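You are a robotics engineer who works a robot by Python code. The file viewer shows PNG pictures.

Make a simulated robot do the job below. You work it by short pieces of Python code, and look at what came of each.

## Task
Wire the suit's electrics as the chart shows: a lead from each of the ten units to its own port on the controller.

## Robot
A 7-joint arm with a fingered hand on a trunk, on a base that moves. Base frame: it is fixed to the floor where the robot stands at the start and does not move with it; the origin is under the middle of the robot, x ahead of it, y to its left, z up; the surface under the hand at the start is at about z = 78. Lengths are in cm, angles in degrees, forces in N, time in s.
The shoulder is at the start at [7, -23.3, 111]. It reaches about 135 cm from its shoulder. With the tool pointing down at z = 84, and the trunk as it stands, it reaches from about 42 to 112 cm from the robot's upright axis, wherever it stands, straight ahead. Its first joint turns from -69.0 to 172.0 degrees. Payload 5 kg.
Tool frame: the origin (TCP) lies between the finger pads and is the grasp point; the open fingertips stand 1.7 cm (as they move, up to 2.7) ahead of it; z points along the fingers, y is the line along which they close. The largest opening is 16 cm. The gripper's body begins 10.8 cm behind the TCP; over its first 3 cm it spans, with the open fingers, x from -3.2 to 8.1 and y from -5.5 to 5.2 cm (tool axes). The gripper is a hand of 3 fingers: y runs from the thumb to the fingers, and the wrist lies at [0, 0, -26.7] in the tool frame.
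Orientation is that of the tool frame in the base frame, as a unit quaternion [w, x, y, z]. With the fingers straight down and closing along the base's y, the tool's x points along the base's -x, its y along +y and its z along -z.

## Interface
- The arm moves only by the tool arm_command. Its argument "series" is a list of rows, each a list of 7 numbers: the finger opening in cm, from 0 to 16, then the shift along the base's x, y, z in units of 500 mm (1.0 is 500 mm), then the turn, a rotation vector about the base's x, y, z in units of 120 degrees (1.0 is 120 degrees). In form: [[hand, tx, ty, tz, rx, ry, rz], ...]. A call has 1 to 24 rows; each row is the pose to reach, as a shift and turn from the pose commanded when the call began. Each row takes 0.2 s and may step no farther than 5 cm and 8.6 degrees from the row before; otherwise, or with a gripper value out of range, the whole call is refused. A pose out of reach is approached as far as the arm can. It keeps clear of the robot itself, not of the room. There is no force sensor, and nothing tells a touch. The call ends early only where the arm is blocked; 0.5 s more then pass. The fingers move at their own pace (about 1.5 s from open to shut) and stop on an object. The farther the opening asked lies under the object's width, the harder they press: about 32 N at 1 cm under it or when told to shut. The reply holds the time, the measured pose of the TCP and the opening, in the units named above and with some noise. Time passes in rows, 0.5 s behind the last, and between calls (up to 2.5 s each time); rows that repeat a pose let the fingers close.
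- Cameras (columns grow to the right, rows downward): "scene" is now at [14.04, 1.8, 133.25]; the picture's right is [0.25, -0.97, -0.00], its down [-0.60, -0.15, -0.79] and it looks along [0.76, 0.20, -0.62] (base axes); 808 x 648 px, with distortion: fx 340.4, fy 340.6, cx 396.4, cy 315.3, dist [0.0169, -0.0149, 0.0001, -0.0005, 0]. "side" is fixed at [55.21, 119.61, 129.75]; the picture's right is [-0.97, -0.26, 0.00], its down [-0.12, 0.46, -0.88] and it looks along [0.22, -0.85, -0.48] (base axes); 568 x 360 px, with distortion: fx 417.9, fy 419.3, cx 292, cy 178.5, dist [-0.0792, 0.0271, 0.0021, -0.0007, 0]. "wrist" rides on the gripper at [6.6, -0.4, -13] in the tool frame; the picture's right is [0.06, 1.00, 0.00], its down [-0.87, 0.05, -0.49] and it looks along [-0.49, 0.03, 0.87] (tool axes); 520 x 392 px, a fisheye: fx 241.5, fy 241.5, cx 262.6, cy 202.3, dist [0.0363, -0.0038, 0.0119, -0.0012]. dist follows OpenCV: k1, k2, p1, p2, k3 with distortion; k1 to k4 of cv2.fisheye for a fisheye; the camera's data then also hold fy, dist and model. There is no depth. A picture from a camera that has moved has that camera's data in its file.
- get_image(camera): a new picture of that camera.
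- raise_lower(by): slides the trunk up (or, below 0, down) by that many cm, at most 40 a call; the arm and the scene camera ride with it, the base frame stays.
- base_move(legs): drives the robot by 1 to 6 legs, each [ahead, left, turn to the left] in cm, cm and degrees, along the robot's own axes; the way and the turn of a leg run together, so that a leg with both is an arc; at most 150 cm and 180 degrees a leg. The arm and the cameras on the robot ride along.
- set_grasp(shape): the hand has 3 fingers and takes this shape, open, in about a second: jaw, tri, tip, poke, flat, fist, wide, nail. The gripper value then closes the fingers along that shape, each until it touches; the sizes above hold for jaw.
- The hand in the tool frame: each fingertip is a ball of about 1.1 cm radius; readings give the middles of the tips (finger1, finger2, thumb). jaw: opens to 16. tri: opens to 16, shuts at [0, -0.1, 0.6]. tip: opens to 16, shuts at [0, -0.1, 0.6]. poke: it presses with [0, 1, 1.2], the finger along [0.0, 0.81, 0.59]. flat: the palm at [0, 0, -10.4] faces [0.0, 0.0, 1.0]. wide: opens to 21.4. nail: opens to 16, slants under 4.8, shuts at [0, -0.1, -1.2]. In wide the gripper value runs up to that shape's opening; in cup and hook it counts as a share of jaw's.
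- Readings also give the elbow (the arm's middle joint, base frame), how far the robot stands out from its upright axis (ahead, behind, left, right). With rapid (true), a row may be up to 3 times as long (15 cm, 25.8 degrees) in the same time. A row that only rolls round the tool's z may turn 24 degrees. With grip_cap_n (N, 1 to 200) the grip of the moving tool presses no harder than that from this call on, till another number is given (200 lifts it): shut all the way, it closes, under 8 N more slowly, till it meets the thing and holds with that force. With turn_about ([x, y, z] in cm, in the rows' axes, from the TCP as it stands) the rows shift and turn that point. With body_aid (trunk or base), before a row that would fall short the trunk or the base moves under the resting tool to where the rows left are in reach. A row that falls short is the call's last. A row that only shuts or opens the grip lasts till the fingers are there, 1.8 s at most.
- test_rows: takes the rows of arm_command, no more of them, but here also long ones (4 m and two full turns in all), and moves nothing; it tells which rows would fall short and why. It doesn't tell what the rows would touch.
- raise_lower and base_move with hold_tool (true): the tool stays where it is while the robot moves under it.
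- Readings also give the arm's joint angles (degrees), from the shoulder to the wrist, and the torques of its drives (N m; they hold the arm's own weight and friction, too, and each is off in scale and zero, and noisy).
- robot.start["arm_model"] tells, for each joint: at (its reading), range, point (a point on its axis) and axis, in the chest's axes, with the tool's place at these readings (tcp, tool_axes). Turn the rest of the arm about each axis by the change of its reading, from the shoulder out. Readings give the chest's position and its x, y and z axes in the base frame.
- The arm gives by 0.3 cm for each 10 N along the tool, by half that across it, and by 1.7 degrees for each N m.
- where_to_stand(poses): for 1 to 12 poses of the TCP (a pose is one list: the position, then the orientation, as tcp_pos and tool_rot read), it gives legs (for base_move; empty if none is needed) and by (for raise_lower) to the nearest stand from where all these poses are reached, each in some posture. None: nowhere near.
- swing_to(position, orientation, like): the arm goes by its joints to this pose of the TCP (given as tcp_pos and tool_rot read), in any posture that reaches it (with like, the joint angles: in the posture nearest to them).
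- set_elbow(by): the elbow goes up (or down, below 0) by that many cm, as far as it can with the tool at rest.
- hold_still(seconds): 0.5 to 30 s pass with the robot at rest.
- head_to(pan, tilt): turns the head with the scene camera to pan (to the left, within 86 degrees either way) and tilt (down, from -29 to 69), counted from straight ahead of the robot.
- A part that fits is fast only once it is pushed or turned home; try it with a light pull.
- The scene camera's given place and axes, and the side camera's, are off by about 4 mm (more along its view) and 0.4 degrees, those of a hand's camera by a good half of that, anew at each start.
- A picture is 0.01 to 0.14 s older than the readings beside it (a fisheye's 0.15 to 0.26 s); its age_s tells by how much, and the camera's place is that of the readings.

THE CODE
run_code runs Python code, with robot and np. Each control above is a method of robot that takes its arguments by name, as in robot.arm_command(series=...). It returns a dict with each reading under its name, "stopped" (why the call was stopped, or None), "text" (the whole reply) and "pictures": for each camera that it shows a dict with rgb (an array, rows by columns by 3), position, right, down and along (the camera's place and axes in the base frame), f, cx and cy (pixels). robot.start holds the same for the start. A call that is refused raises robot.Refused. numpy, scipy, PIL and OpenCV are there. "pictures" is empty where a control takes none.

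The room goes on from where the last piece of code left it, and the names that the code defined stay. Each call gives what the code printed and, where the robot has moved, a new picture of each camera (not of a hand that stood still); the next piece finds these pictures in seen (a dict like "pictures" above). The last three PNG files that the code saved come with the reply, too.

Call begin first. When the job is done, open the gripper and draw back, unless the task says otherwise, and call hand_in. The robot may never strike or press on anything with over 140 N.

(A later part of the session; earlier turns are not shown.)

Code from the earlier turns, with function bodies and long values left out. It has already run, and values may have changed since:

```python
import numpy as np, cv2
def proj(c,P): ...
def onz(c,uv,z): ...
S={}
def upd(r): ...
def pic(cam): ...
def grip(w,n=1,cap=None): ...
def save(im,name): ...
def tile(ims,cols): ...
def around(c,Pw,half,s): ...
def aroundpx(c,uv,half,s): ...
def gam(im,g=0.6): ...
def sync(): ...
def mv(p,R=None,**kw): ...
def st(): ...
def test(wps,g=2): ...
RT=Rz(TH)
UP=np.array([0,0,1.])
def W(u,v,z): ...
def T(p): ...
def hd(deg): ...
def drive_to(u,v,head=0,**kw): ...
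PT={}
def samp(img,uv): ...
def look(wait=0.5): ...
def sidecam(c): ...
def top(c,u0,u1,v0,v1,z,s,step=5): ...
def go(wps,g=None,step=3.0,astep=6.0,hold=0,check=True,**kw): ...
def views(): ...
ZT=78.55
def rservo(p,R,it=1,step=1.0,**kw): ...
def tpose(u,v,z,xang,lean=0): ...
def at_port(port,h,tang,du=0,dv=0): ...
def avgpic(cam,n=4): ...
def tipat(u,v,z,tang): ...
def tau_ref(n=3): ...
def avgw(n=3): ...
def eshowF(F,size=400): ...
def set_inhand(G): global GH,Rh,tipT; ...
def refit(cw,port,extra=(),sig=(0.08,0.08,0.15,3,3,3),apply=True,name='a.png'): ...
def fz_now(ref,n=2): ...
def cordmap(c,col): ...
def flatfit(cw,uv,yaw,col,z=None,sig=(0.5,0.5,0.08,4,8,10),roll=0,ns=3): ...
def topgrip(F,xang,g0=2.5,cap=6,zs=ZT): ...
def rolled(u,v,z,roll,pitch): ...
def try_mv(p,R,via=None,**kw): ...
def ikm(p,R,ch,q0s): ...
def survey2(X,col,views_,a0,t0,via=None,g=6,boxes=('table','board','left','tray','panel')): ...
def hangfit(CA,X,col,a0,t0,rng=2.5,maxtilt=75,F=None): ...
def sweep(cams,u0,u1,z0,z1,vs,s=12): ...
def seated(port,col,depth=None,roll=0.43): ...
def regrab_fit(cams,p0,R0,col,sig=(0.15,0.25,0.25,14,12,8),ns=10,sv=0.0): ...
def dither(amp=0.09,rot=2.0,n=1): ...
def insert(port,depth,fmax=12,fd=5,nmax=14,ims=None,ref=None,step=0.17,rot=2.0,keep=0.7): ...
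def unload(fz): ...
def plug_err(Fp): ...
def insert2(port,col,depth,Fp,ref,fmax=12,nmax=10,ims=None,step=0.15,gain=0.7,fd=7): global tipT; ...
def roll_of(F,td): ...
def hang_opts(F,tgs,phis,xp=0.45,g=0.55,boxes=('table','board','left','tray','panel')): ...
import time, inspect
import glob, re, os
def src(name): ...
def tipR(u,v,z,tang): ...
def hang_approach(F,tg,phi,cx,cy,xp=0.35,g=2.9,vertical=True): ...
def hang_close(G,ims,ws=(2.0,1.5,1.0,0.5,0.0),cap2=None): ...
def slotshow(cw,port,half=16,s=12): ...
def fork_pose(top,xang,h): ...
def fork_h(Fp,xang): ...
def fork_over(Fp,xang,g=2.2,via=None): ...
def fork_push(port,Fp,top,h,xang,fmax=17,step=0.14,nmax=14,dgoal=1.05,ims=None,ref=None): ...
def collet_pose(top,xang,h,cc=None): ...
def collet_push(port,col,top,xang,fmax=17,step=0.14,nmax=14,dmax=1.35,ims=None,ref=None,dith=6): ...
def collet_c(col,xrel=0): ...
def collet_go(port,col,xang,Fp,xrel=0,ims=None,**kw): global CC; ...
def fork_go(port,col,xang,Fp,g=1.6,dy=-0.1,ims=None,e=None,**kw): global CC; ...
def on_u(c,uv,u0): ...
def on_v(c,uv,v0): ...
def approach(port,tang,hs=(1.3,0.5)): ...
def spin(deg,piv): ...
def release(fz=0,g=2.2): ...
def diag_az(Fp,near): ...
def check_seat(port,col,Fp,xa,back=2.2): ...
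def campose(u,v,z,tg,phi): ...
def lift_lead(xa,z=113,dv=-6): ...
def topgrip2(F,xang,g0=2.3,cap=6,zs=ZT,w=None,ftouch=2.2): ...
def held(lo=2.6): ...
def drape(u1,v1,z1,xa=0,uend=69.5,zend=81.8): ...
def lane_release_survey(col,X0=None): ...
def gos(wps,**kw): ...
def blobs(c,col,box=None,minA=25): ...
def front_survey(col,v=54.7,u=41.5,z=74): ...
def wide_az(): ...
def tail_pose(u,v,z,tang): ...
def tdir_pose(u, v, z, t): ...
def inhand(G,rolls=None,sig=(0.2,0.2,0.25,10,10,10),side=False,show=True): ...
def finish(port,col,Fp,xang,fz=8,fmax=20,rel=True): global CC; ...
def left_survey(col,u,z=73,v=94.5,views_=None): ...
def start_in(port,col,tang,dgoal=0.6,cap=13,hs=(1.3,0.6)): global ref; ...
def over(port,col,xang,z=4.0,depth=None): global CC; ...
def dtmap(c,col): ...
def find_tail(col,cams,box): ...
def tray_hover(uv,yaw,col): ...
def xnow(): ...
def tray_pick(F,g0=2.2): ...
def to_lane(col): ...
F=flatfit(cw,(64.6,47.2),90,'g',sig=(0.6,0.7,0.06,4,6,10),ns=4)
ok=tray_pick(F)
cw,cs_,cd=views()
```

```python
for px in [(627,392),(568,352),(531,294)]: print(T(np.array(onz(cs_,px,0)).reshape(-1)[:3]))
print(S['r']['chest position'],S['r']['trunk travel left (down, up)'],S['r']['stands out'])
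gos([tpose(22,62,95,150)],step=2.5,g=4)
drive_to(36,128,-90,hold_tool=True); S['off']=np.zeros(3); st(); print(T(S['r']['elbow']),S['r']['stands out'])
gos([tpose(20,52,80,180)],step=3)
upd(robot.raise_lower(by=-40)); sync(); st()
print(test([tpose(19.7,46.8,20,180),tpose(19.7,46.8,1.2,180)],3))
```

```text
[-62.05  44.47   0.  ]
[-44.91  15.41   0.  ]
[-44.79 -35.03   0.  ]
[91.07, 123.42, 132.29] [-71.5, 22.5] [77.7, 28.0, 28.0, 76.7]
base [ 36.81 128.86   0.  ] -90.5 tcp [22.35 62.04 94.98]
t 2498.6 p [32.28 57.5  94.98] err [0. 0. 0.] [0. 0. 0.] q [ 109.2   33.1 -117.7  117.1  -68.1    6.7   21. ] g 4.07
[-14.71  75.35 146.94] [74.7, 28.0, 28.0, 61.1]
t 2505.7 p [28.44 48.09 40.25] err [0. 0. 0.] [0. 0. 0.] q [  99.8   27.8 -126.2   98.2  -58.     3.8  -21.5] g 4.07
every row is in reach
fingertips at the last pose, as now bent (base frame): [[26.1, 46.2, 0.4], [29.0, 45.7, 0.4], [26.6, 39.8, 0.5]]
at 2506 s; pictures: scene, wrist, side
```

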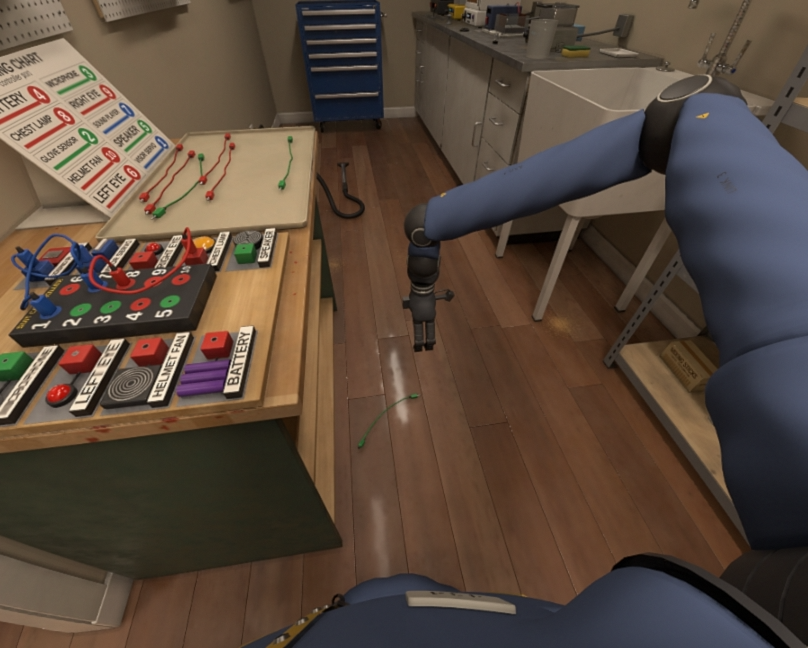

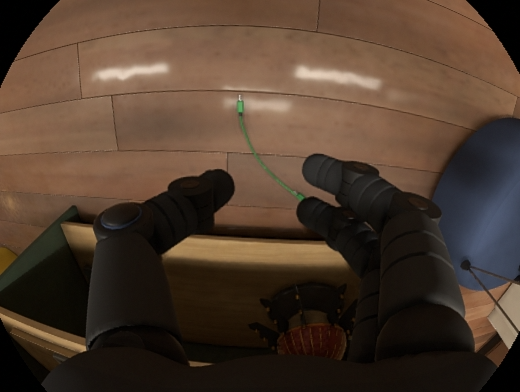

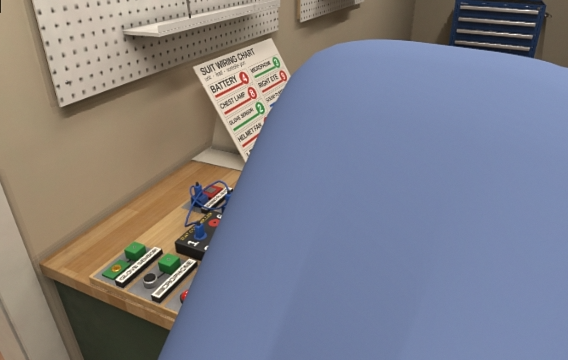

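```python
gos([tpose(19.7,46.8,20,180),tpose(19.7,46.8,6.5,180)],step=3,g=3.5)
cw=look(0.8); F=flatfit(cw,(19.7,46.8),180,'g',z=0.62,sig=(0.8,0.8,0.06,4,6,12),ns=5)
ims=[eshowF(F,392)[0]]
upd(robot.set_grasp(shape='nail'))
for w in (4.8,3.0,2.3,1.3,0.6):
    grip(w,2,cap=5); cw=look(); print(w,S['r']['grip_width'],S['tips'].round(2).tolist())
    if w in (2.3,1.3): ims.append(cw['rgb'])
grip(2.3,2)
save(tile(ims,3),'a.png'); st()
```

```text
flat [19.93 47.12  0.62] yaw -176.4 pitch -4.1 [164] rms 0.28 145.6
4.8 4.88 [[1.53, 3.53, -1.21], [-1.46, 3.45, -1.16], [0.01, -3.56, -1.28]]
3.0 3.05 [[1.49, 2.57, -1.19], [-1.54, 2.57, -1.23], [0.05, -2.77, -1.4]]
2.3 2.42 [[1.5, 2.31, -1.08], [-1.5, 2.23, -1.21], [0.04, -2.23, -1.42]]
1.3 1.24 [[1.46, 1.65, -1.13], [-1.45, 1.63, -1.09], [-0.04, -1.93, -1.28]]
0.6 0.55 [[1.47, 1.3, -1.19], [-1.54, 1.25, -1.12], [0.05, -1.49, -1.24]]
t 2523.3 p [26.92 42.89  6.14] err [-0.23 -0.02 -0.36] [-0.13 -0.22  0.21] q [  70.5   16.4 -125.2   59.   -45.6    2.2  -41.1] g 2.18
at 2523 s; pictures: scene, wrist, side, a.png
```

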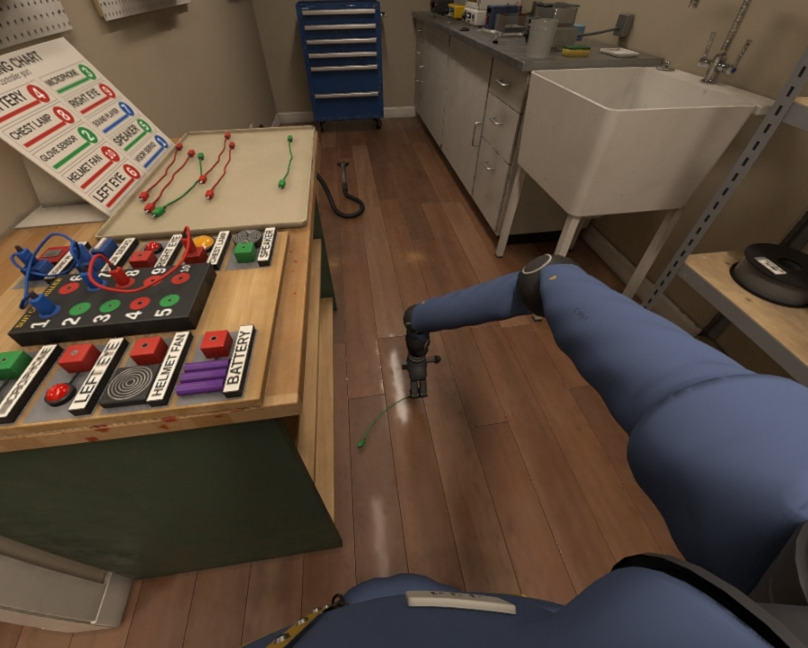

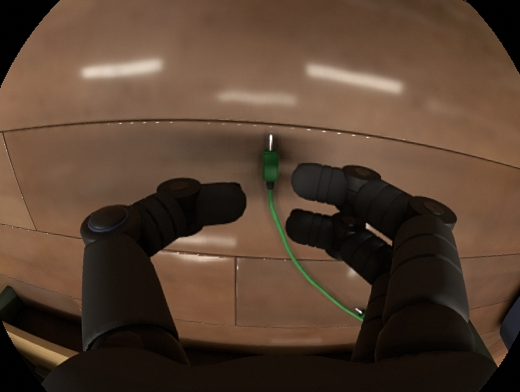

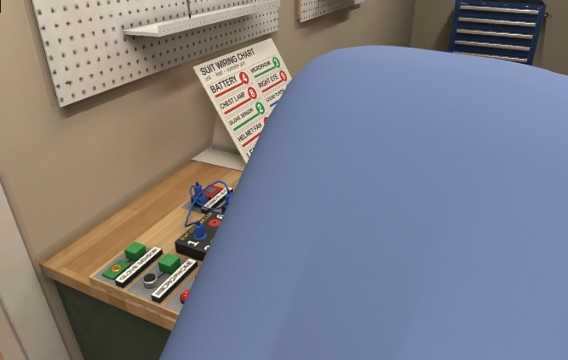

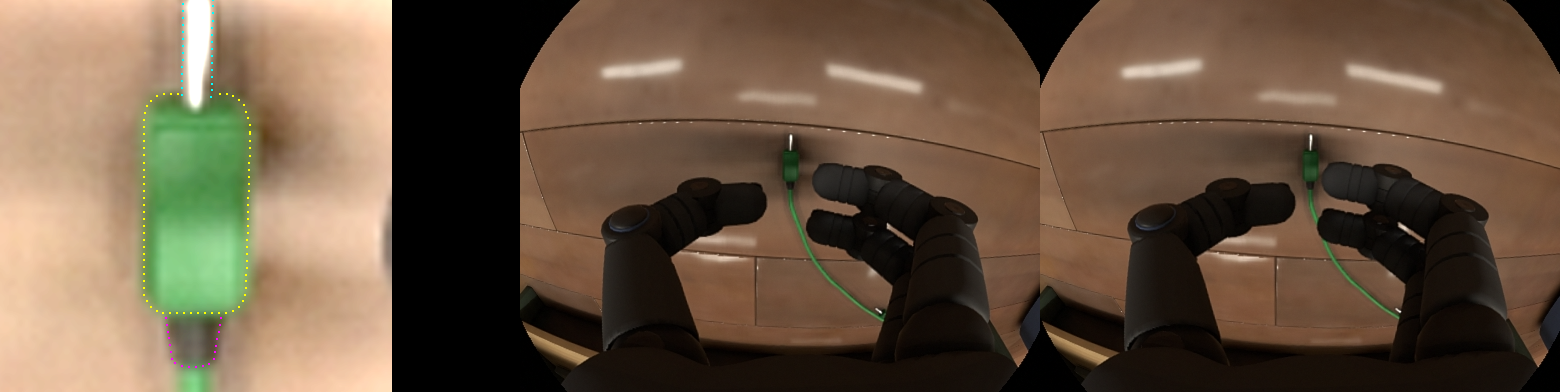

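```python
def nailgrip(F,xang,zs,g0=2.3,cap=5,ftouch=2.0,dx=0.0):
    u,v,_=T(F['p']+hd(xang)*dx); cw=rservo(*tpose(u,v,zs+1.0,xang),g=g0); ref=tau_ref(2); t0=S['tips'].copy(); n=0
    for k in range(10):
        mv(S['cp']-UP*0.15); f=fz_now(ref,1); cw=look(); ch=np.abs(S['tips']-t0).max()>1e-6; n+=ch
        if f>ftouch or n>=2: break
    z=S['mp'][2]; ims=[gam(aroundpx(cw,(271,195),45,4),0.7)]
    grip(0,3,cap=cap); cw=look(); t1=S['tips'].copy(); ims.append(gam(aroundpx(cw,(271,195),45,4),0.7))
    mv(S['cp']+UP*2.4,step=0.8); cw=look(); ims.append(gam(aroundpx(cw,(271,195),45,4),0.7)); print(' nail k',k,'f %.1f z %.2f'%(f,z-zs),t1[:,1:].tolist(),S['tips'][:,1:].tolist()); return cw,ims
xa=F['yaw']%360
cw,ims=nailgrip(F,xa,0.0)
save(tile(ims,3),'a.png')
```

```text
nail k 7 f 2.1 z -0.15 [[1.5, -1.2], [1.5, -1.27], [-1.72, -1.41]] [[1.5, -1.2], [1.5, -1.27], [-1.72, -1.41]]
at 2543 s; pictures: scene, wrist, side, a.png
```

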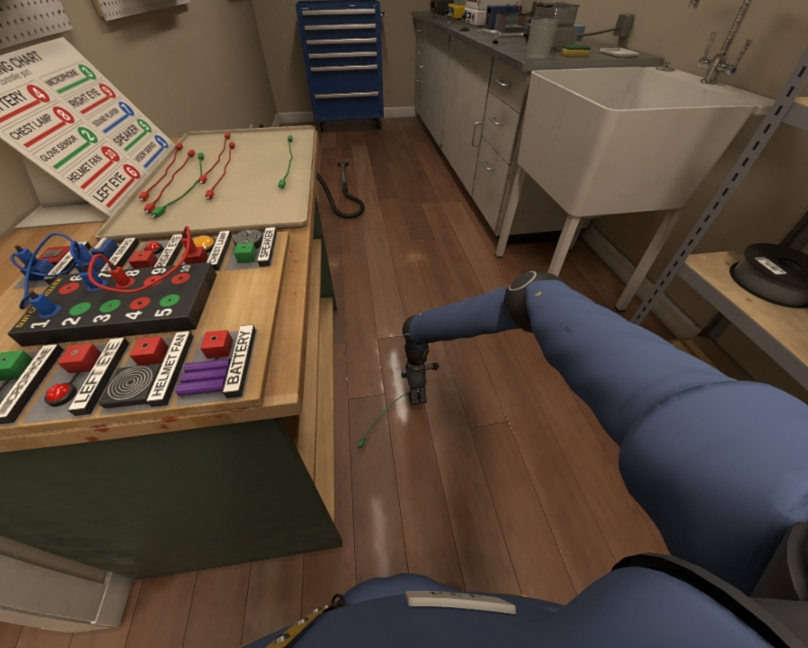

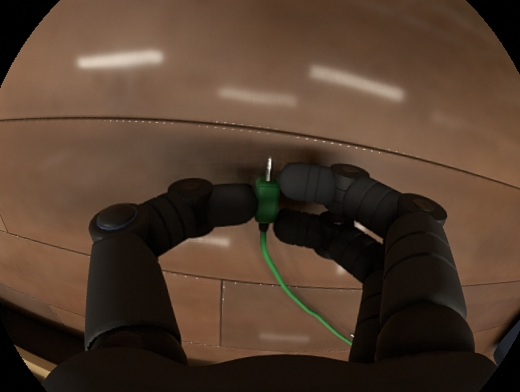

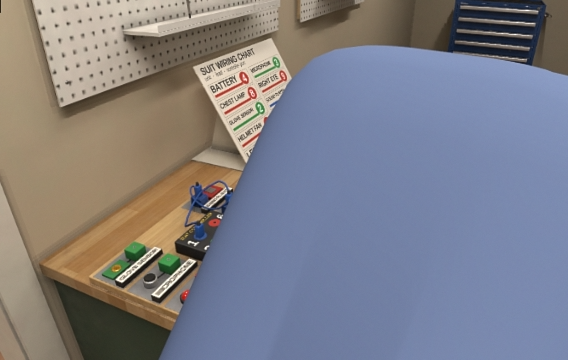

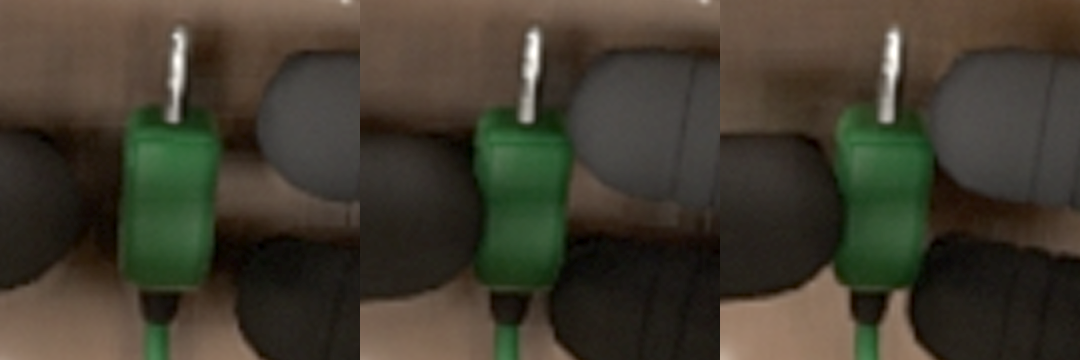

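```python
ims=[gam(aroundpx(avgw(2),(268,198),30,5.5),0.7)]
u,v,_=T(S['cp'])
go([tpose(u+2,v+1,12,xa)],step=2); upd(robot.hold_still(seconds=10)); ims.append(gam(aroundpx(avgw(2),(268,198),30,5.5),0.7)); print(S['tips'][:,1])
go([tpose(u+6,v+3,34,xa)],step=2); ims.append(gam(aroundpx(avgw(2),(268,198),30,5.5),0.7)); print(S['tips'][:,1])
upd(robot.hold_still(seconds=20)); ims.append(gam(aroundpx(avgw(2),(268,198),30,5.5),0.7)); print(S['tips'][:,1])
save(tile(ims,4),'a.png')
```

```text
[ 1.36  1.35 -1.8 ]
[ 1.36  1.35 -1.8 ]
[ 1.36  1.35 -1.7 ]
at 2582 s; pictures: scene, wrist, side, a.png
```

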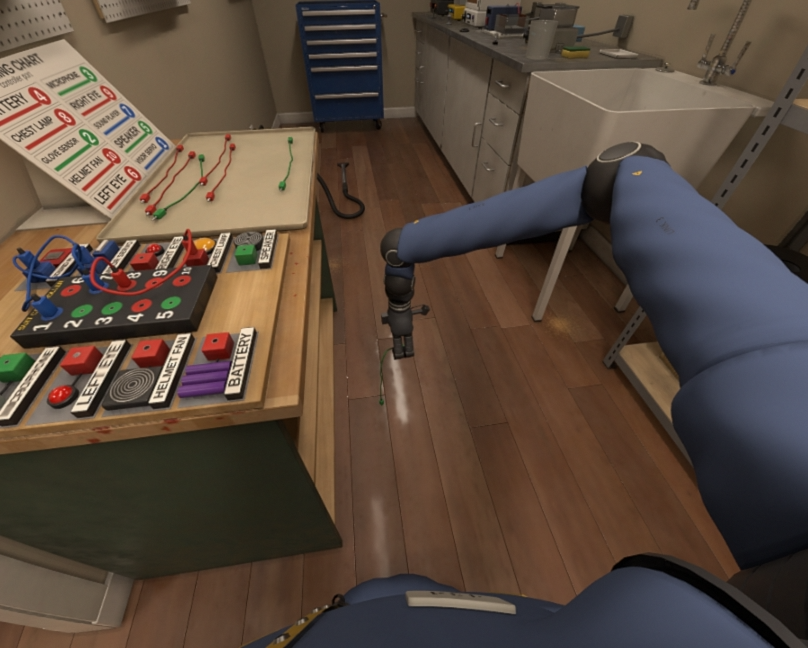

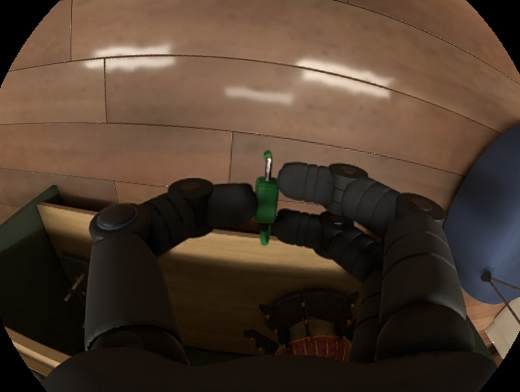

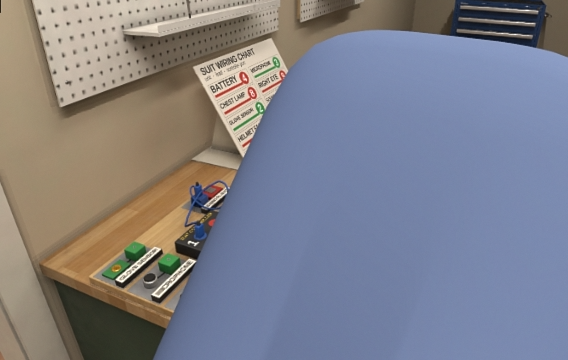

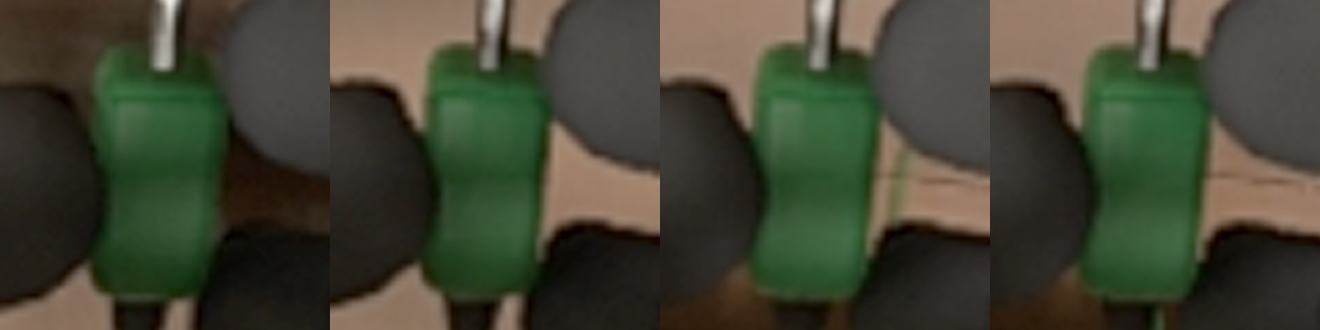

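```python
def drape(u1,v1,z1,xa=0,uend=68.6,zend=80.6):
    go([tpose(u1+1,v1,z1,xa),tpose(u1+4,(v1+54.5)/2,z1-1.0,xa),tpose(max(58,u1+7),54.5,95.5,xa),tpose(62.5,54.4,91,xa),tpose(66,54.3,85.5,xa),tpose(uend,54.1,zend+1.0,xa)],step=1.3)
    return rservo(*tpose(uend,54.1,zend,xa),it=1)
def to_lane(col,pre=True):
    gos(([tpose(54,48,113,40)] if pre else [])+[tpose(47,54.7,112.5,0)],step=1.5,astep=4); upd(robot.hold_still(seconds=4)); cw,cs_,cd=views(); assert held()
    XL,s,sd=find_tail(col,[cs_,cd],[(35,51),(49,60),(80,91)]); print(' tail',XL,s,sd)
    d=XL-np.array([47,54.7,112.5])
    if s<0.06: d=np.array([-4,0,-27.5])
    u0=min(41.0-d[0],48); v0=54.6-np.clip(d[1],-2.5,2.5)*0.7; z0=73.8-d[2]
    go([tpose(u0,v0,111.5,0)],step=1.0); upd(robot.hold_still(seconds=2)); go([tpose(u0,v0,z0,0)],step=1.5); assert held(); cw=drape(u0,v0,z0)
    print(S['tips'][:,1]); cs_=pic('scene'); cd=sidecam(pic('side'))
    save(tile([cs_['rgb'][260:420,330:490].repeat(4,0).repeat(4,1),cd['rgb'][150:310,260:420].repeat(4,0).repeat(4,1)],2),'a.png')
upd(robot.raise_lower(by=40)); sync()
gos([tpose(24,54,95,150),tpose(26,56,113,90),tpose(32,58,113,30)],step=1.8,astep=4); print(held())
drive_to(70,137,-90,hold_tool=True); S['off']=np.zeros(3)
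to_lane('g',pre=False)
```

```text
True
base [ 69.97 136.59   0.  ] -90.6 tcp [ 32.24  58.29 112.93]
 tail [40.52 53.48 85.52] 0.18842339852636947 0.334995854037363
[ 1.37  1.49 -1.7 ]
at 2630 s; pictures: scene, wrist, side, a.png
```

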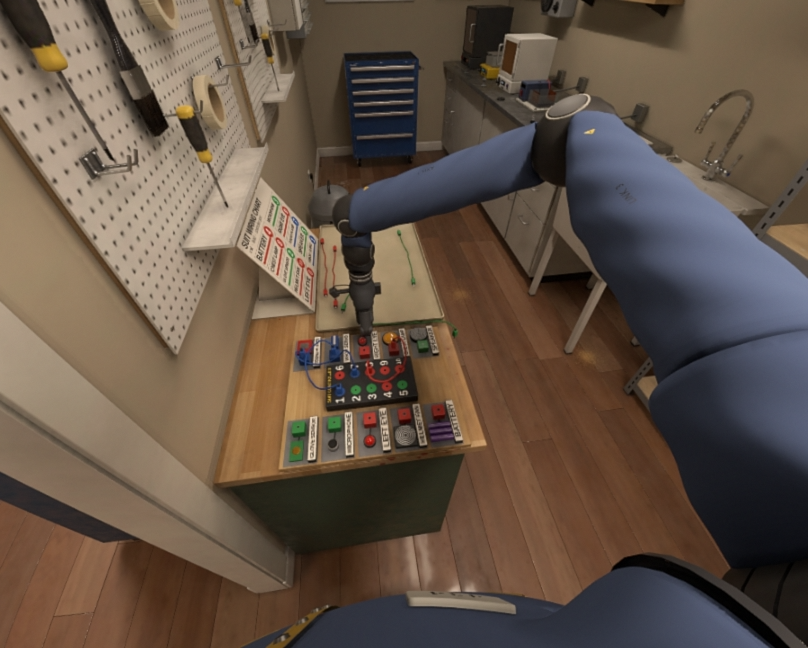

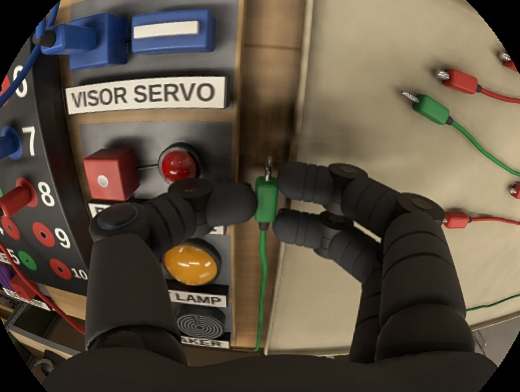

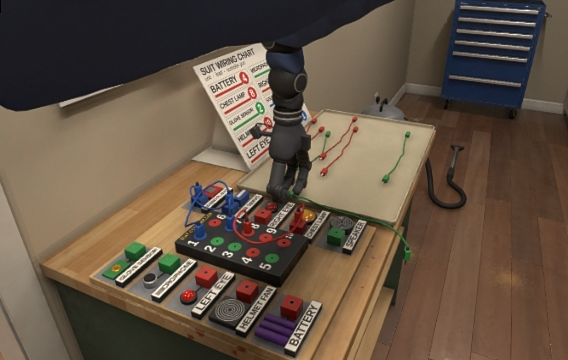

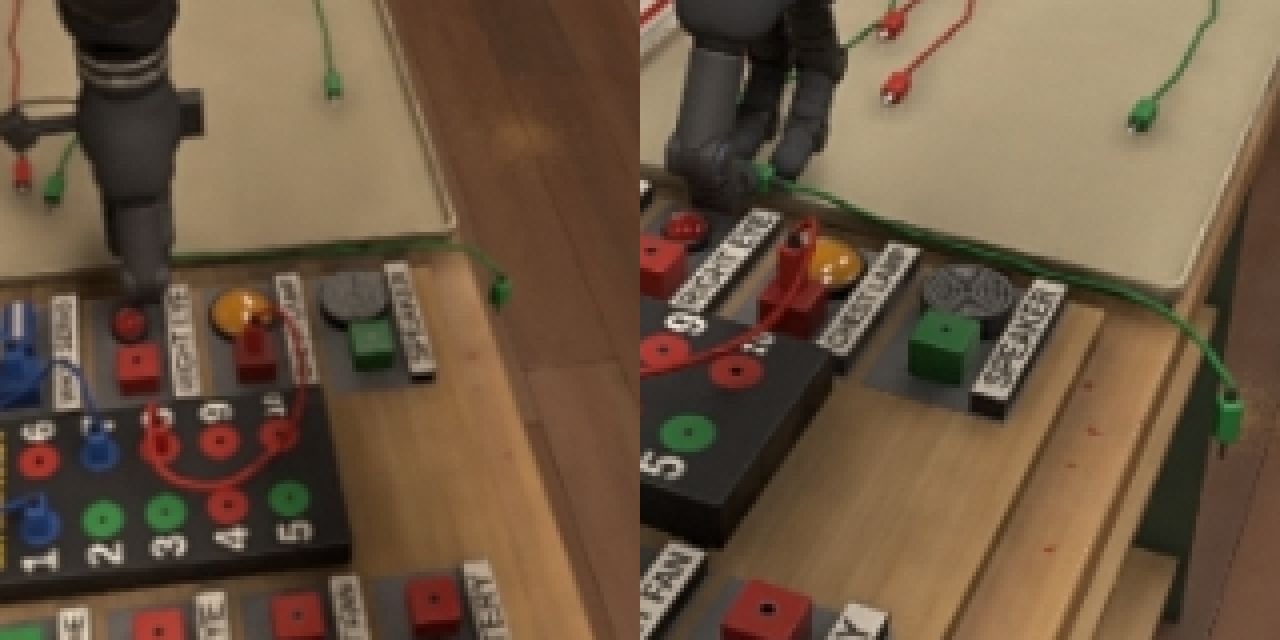

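```python
def lane_release(col,back=0.0):
    if back: mv(S['cp']+hd(0)*back,step=0.4)
    grip(1.6,1,cap=5); grip(2.2,2); cw=look(1.0); save(cw['rgb'],'b.png')
    gos([(S['cp']+UP*8,S['cR']),tpose(58,56,98,45),tpose(44,58,96,110)],step=2.5,g=3)
    upd(robot.set_grasp(shape='jaw')); S['g']=7
    gos([tpose(33,58,90,165)],step=2.5,g=7)
    F=front_survey(col); return F
def pick_t(F,t0,lo,hi):
    # hand lean that takes the square plug corner-on
    a=diag_az(F,t0); return float(np.clip(a,lo,hi)),a
F=lane_release('g',0.6)
print(pick_t(F,190,160,215)); hang_opts(F,[150,165,180,195,210,225],[58,64])
```

```text
(259.0, 189.0) 8.595000267028809 [41.5  53.99 73.43]
 plug [41.01 53.94 73.61] a [-0.01 -0.01 -1.  ] w [-0.45  0.89 -0.  ] [161, 163, 152] rms 0.23 sd [0.06 0.04 0.04 0.94 0.37 0.24] [376, 376, 375, 370, 342]
(161.86332591933638, np.float64(161.86332591933638))
150 roll -57 [(58, -0.04, 0.04, 0.37), (64, -0.26, 0.08, 0.4)]
165 roll -42 [(58, 0.57, -0.02, 0.42), (64, 0.55, -0.02, 0.46)]
180 roll -27 [(58, 0.94, -0.04, 0.32), (64, 0.94, -0.08, 0.36)]
195 roll -12 [(58, 1.43, 0.0, 0.15), (64, 1.38, -0.02, 0.2)]
210 roll 3 [(58, 1.12, 0.0, 0.12), (64, 1.07, 0.0, 0.15)]
225 roll 18 [(58, 0.12, 0.0, 0.21), (64, -0.2, 0.04, 0.26)]
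at 2656 s; pictures: scene, wrist, side, b.png, a.png
```

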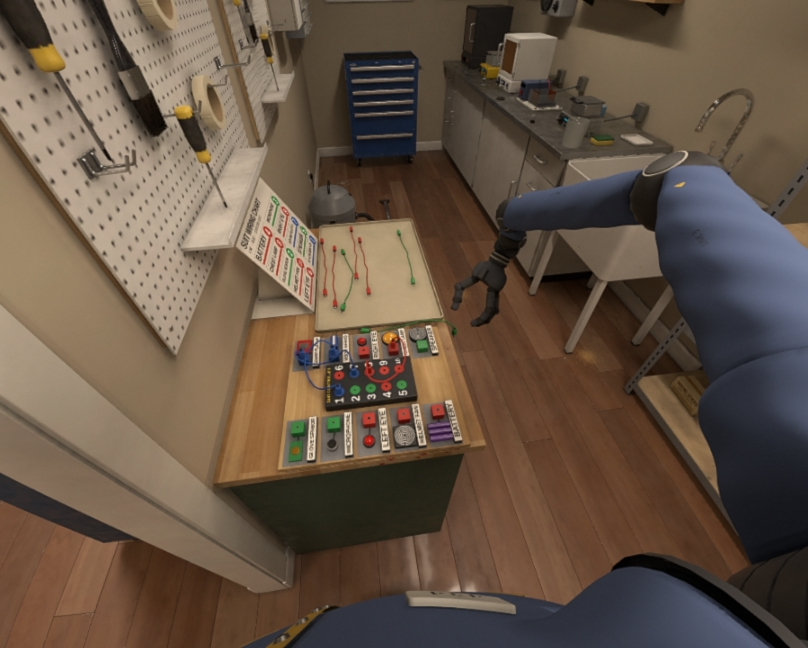

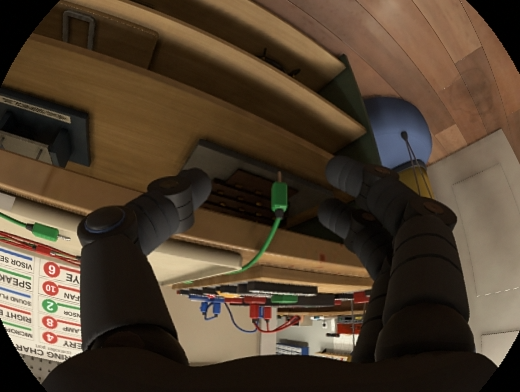

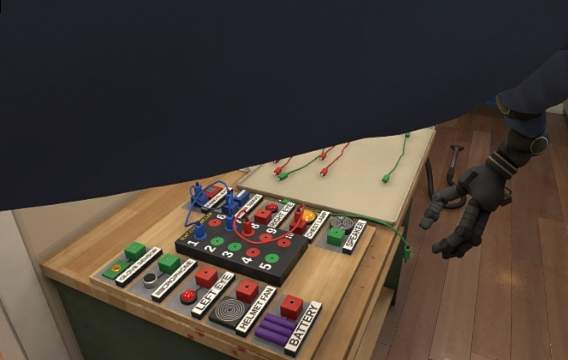

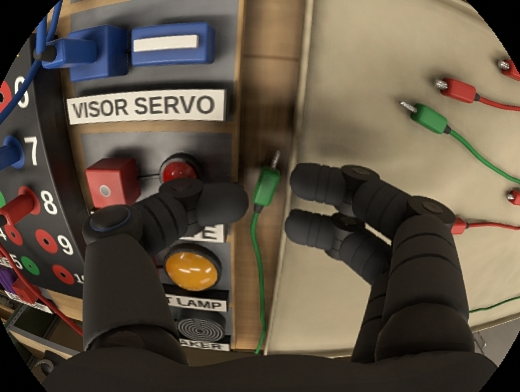

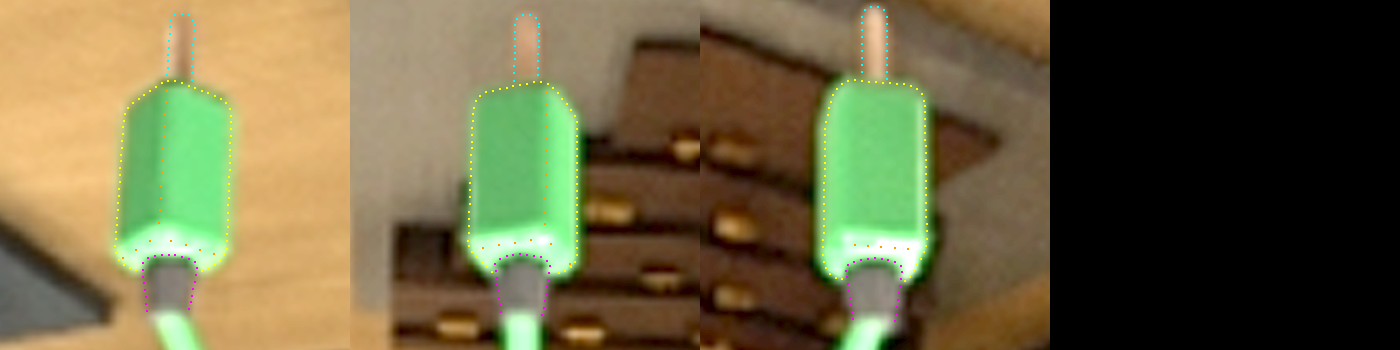

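```python
def pick_hang(F,tg,phi=62,out=180,up=12,xp=0.35,cx=0.0):
    G,ims=hang_approach(F,tg,phi,cx,0.40,xp=xp,g=2.8)
    G=hang_close(G,ims,ws=(1.7,1.2,0.7,0.0),cap2=7); assert held(2.0)
    p0=S['cp'].copy(); go([(p0+hd(out)*1.0+UP*3,None),(p0+hd(out)*1.5+UP*max(6,up-6),None),(p0+hd(out)*0.5+UP*up,None)],step=1.5)
    G=inhand(G); grip(0,2,cap=8); return G
def carry_left(port,tg0,tg,ue,h=2.5):
    gos([tipat(48,54.5,98,tg0),tipat(57,54.5,110,tg0),tipat(57,56,119,tg)],step=1.5); upd(robot.hold_still(seconds=2)); assert held(1.6)
    gos([tipat(58,72,120,tg)],step=1.3)
    drive_to(73,153,-90,hold_tool=True); S['off']=np.zeros(3); assert held(1.6)
    gos([tipat(66,86,119,tg),tipat(ue,97,115,tg)],step=1.3,astep=3); upd(robot.hold_still(seconds=4))
    gos([tipat(ue,97,93,tg)],step=1.6); upd(robot.hold_still(seconds=1)); print(S['r']['fingertips']); u,v,z=PT[port]
    gos([tipat(ue,93,90,tg),tipat((ue+u)/2,(93+v)/2,z+5,tg),at_port(port,h,tg)],step=1.2,astep=3)
    G=inhand(GH,side=True); G=refit(S['cw'],port,name='b.png'); st()
    save(tile([gam(around(sidecam(avgpic('side',2)[0]),W(*PT[port])+UP*3,36,6),0.7),slotshow(S['cw'],port,18,12)],2),'c.png'); return G
G=pick_hang(F,165)
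G=carry_left('glove',165,205,82)
```

```text
refit [41.01 53.98 73.61] [-0.   -0.01 -1.  ] [-0.44  0.9  -0.  ] [189, 167, 163, 150] 0.22
 in hand [0.04 0.52 0.88] a [ 0.48 -0.01  0.88] w [ 0.52  0.8  -0.28] [203] rms 0.18 [(np.float64(140.0), 0.0, 0.0), (np.float64(139.6), 0.0, 0.1), (np.float64(139.6), 0.0, 0.1)]
 want [0.16 0.4  0.86]
1.7 [ 1.94  1.91 -2.01]
1.2 [ 1.7   1.65 -1.8 ]
0.7 [ 1.32  1.47 -1.37]
0.0 [ 1.32  1.54 -1.37]
[ 1.18  1.43 -1.36]
 in hand [-0.    0.55  0.87] a [ 0.32 -0.05  0.95] w [ 0.64  0.75 -0.17] [122] rms 0.18 [(np.float64(82.2), 0.0, 0.0), (np.float64(82.1), 0.0, 0.0), (np.float64(82.1), 0.0, 0.0), (np.float64(82.1), 0.0, 0.0), (np.float64(82.0), 0.0, 0.1)]
 in hand [-0.    0.56  0.92] a [ 0.33 -0.05  0.94] w [ 0.64  0.75 -0.18] [130] [104, 100, 100, 93] [ 1.18  1.43 -1.36]
 tipT [0.88 0.41 3.44] axis [ 0.33 -0.05  0.94] t [ 0.94  0.02 -0.33]
base [ 73.05 153.4    0.  ] -89.9 tcp [ 58.02  71.36 123.6 ]
[[1.52, 1.18, 0.55], [-1.48, 1.43, 0.62], [-0.02, -1.36, 0.35]]
 in hand [0.07 0.56 0.75] a [ 0.29 -0.03  0.96] w [ 0.66  0.73 -0.18] [115, 23] [98, 95, 93, 87] [ 1.18  1.43 -1.36]
 tipT [0.86 0.48 3.3 ] axis [ 0.29 -0.03  0.96] t [ 0.96  0.01 -0.29]
 fit [0.08 0.56 0.74] [ 0.29 -0.03  0.96] [114, 23] rms 0.22 [0.03 0.01 0.05 1.81 0.56 0.61] [(np.float64(98.4), 0.0, 0.0), (np.float64(98.2), 0.0, 0.1)] dv [ 0.03 -0.01 -0.  ]
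 tipT [0.86 0.48 3.3 ] axis [ 0.29 -0.03  0.96] t [ 0.96  0.01 -0.29]
t 2715.1 p [98.79 67.93 88.12] err [ 0.12  0.04 -0.02] [-0.11  0.02  0.14] q [ 100.1   14.7 -114.8   97.   -51.8   19.6  -30.3] g 0.55
at 2716 s; pictures: scene, wrist, side, a.png, b.png, c.png
```

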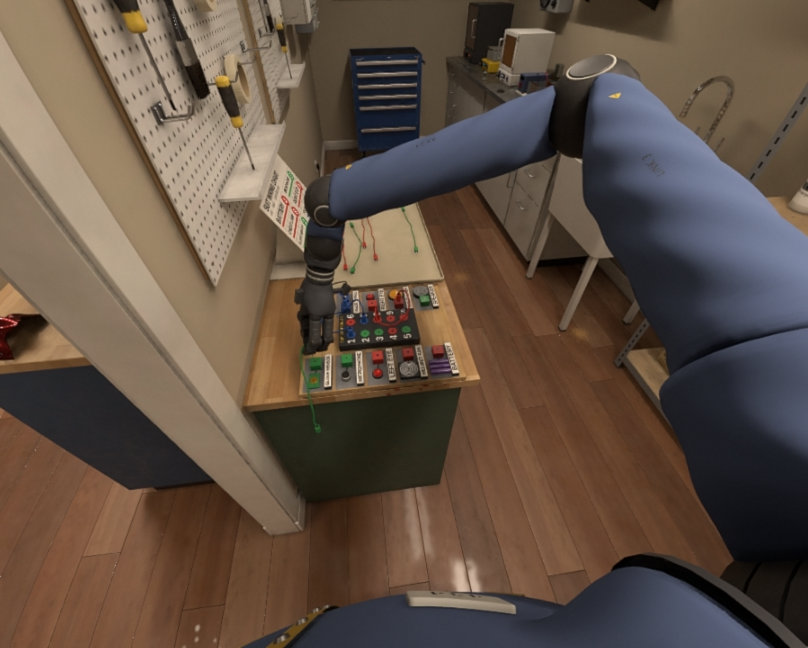

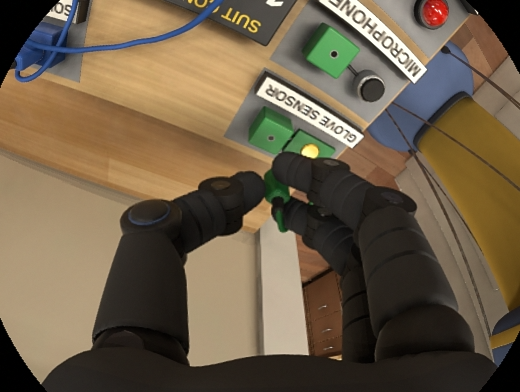

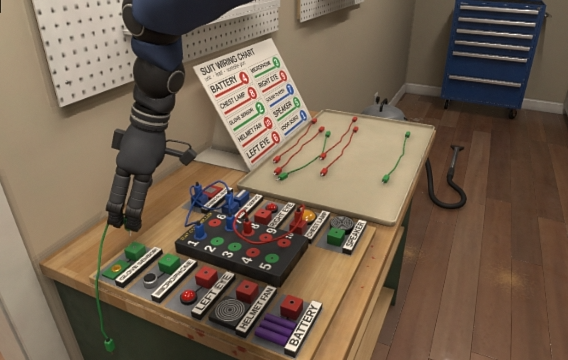

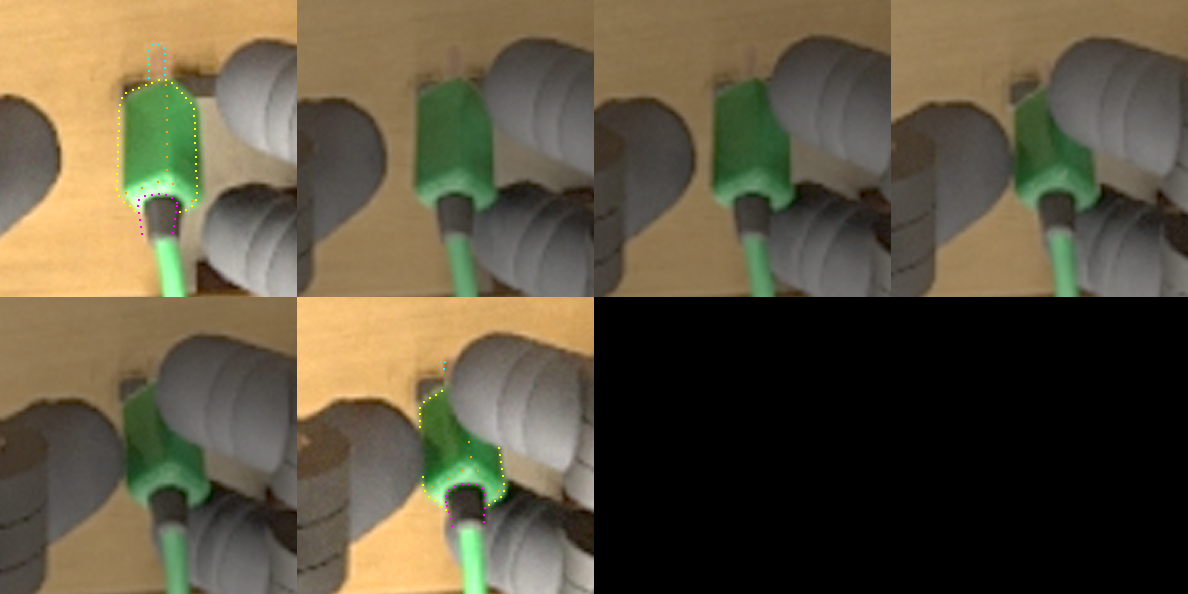

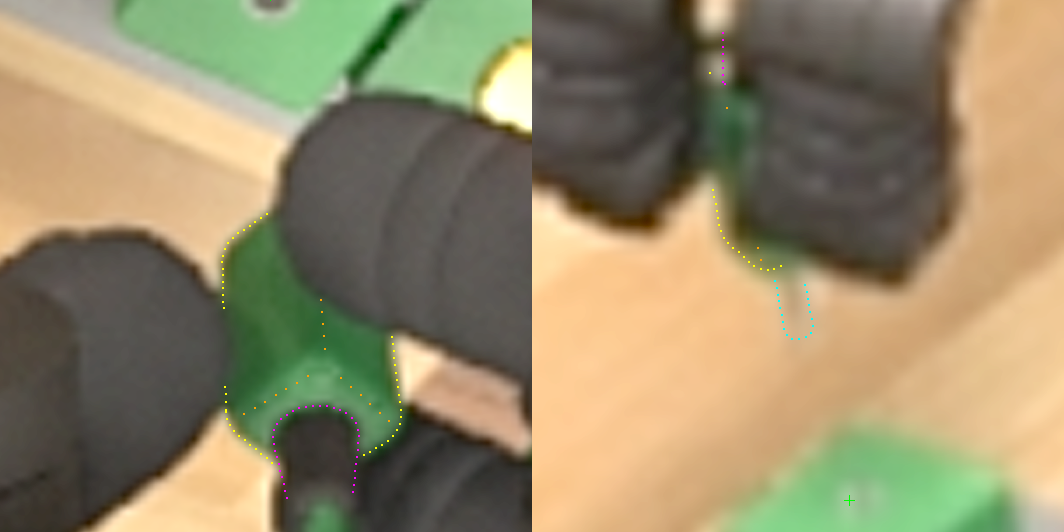

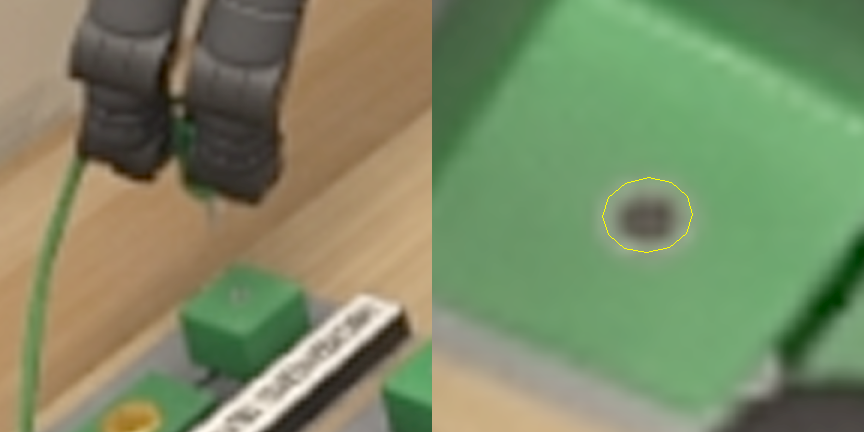

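```python
mv(*at_port('glove',2.3,205))
Fp,log=start_in('glove','g',205,dgoal=0.85)
```

```text
fit [0.08 0.57 0.76] [ 0.3  -0.03  0.95] [110, 21] rms 0.22 [0.02 0.01 0.05 2.08 0.54 0.63] [(np.float64(93.8), 0.0, 0.0), (np.float64(93.8), 0.0, 0.1)] dv [ 0.02 -0.01 -0.01]
 tipT [0.87 0.49 3.31] axis [ 0.3  -0.03  0.95] t [ 0.96  0.01 -0.3 ]
 fit [0.07 0.57 0.76] [ 0.29 -0.03  0.96] [111, 20] rms 0.23 [0.02 0.01 0.05 2.06 0.56 0.65] [(np.float64(93.1), 0.0, 0.0), (np.float64(92.3), 0.0, 0.1)] dv [ 0.02 -0.01 -0.01]
 tipT [0.85 0.49 3.31] axis [ 0.29 -0.03  0.96] t [ 0.96  0.01 -0.29]
  vservo [0.05 0.   0.01] [ 0.04  0.37 -0.32] 13
  vservo [-0.03 -0.08 -0.05] [ 0.07  0.32 -0.34] 13
  vservo [0.01 0.05 0.01] [ 0.    0.48 -0.29] 13
  d -0.04 F 0.7 [ 0.02 -0.06] [ 1.18  1.43 -1.36]
  d 0.16 F 1.7 [-0.06 -0.05] [ 1.18  1.43 -1.36]
  d 0.25 F 2.8 [-0.06 -0.  ] [ 1.18  1.43 -1.36]
  d 0.38 F 3.8 [-0.01 -0.01] [ 1.18  1.43 -1.36]
  d 0.61 F 0.8 [0. 0.] [ 1.18  1.43 -1.29]
  depth 0.60 axis [-0.02  0.   -1.  ] n [ 0.37  0.93 -0.01] [106, 10] sdz 0.05
  depth 0.62 axis [ 0.02 -0.   -1.  ] n [0.35 0.94 0.  ] [92, 10] sdz 0.05
     F 3.1 tool z 2.71 [ 1.18  1.43 -1.14]
  depth 0.66 axis [ 0.01 -0.   -1.  ] n [0.38 0.93 0.  ] [93, 8] sdz 0.05
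     F 4.2 tool z 2.61 [ 1.18  1.43 -1.14]
  depth 0.79 axis [-0.02 -0.02 -1.  ] n [ 0.4   0.91 -0.02] [101, 9] sdz 0.05
     F 6.6 tool z 2.53 [ 1.18  1.43 -1.14]
  depth 0.86 axis [-0.01  0.02 -1.  ] n [0.4  0.91 0.02] [98, 12] sdz 0.05
     F 8.1 tool z 2.40 [ 1.18  1.43 -1.14]
at 2740 s; pictures: scene, wrist, side, b.png, a.png
```

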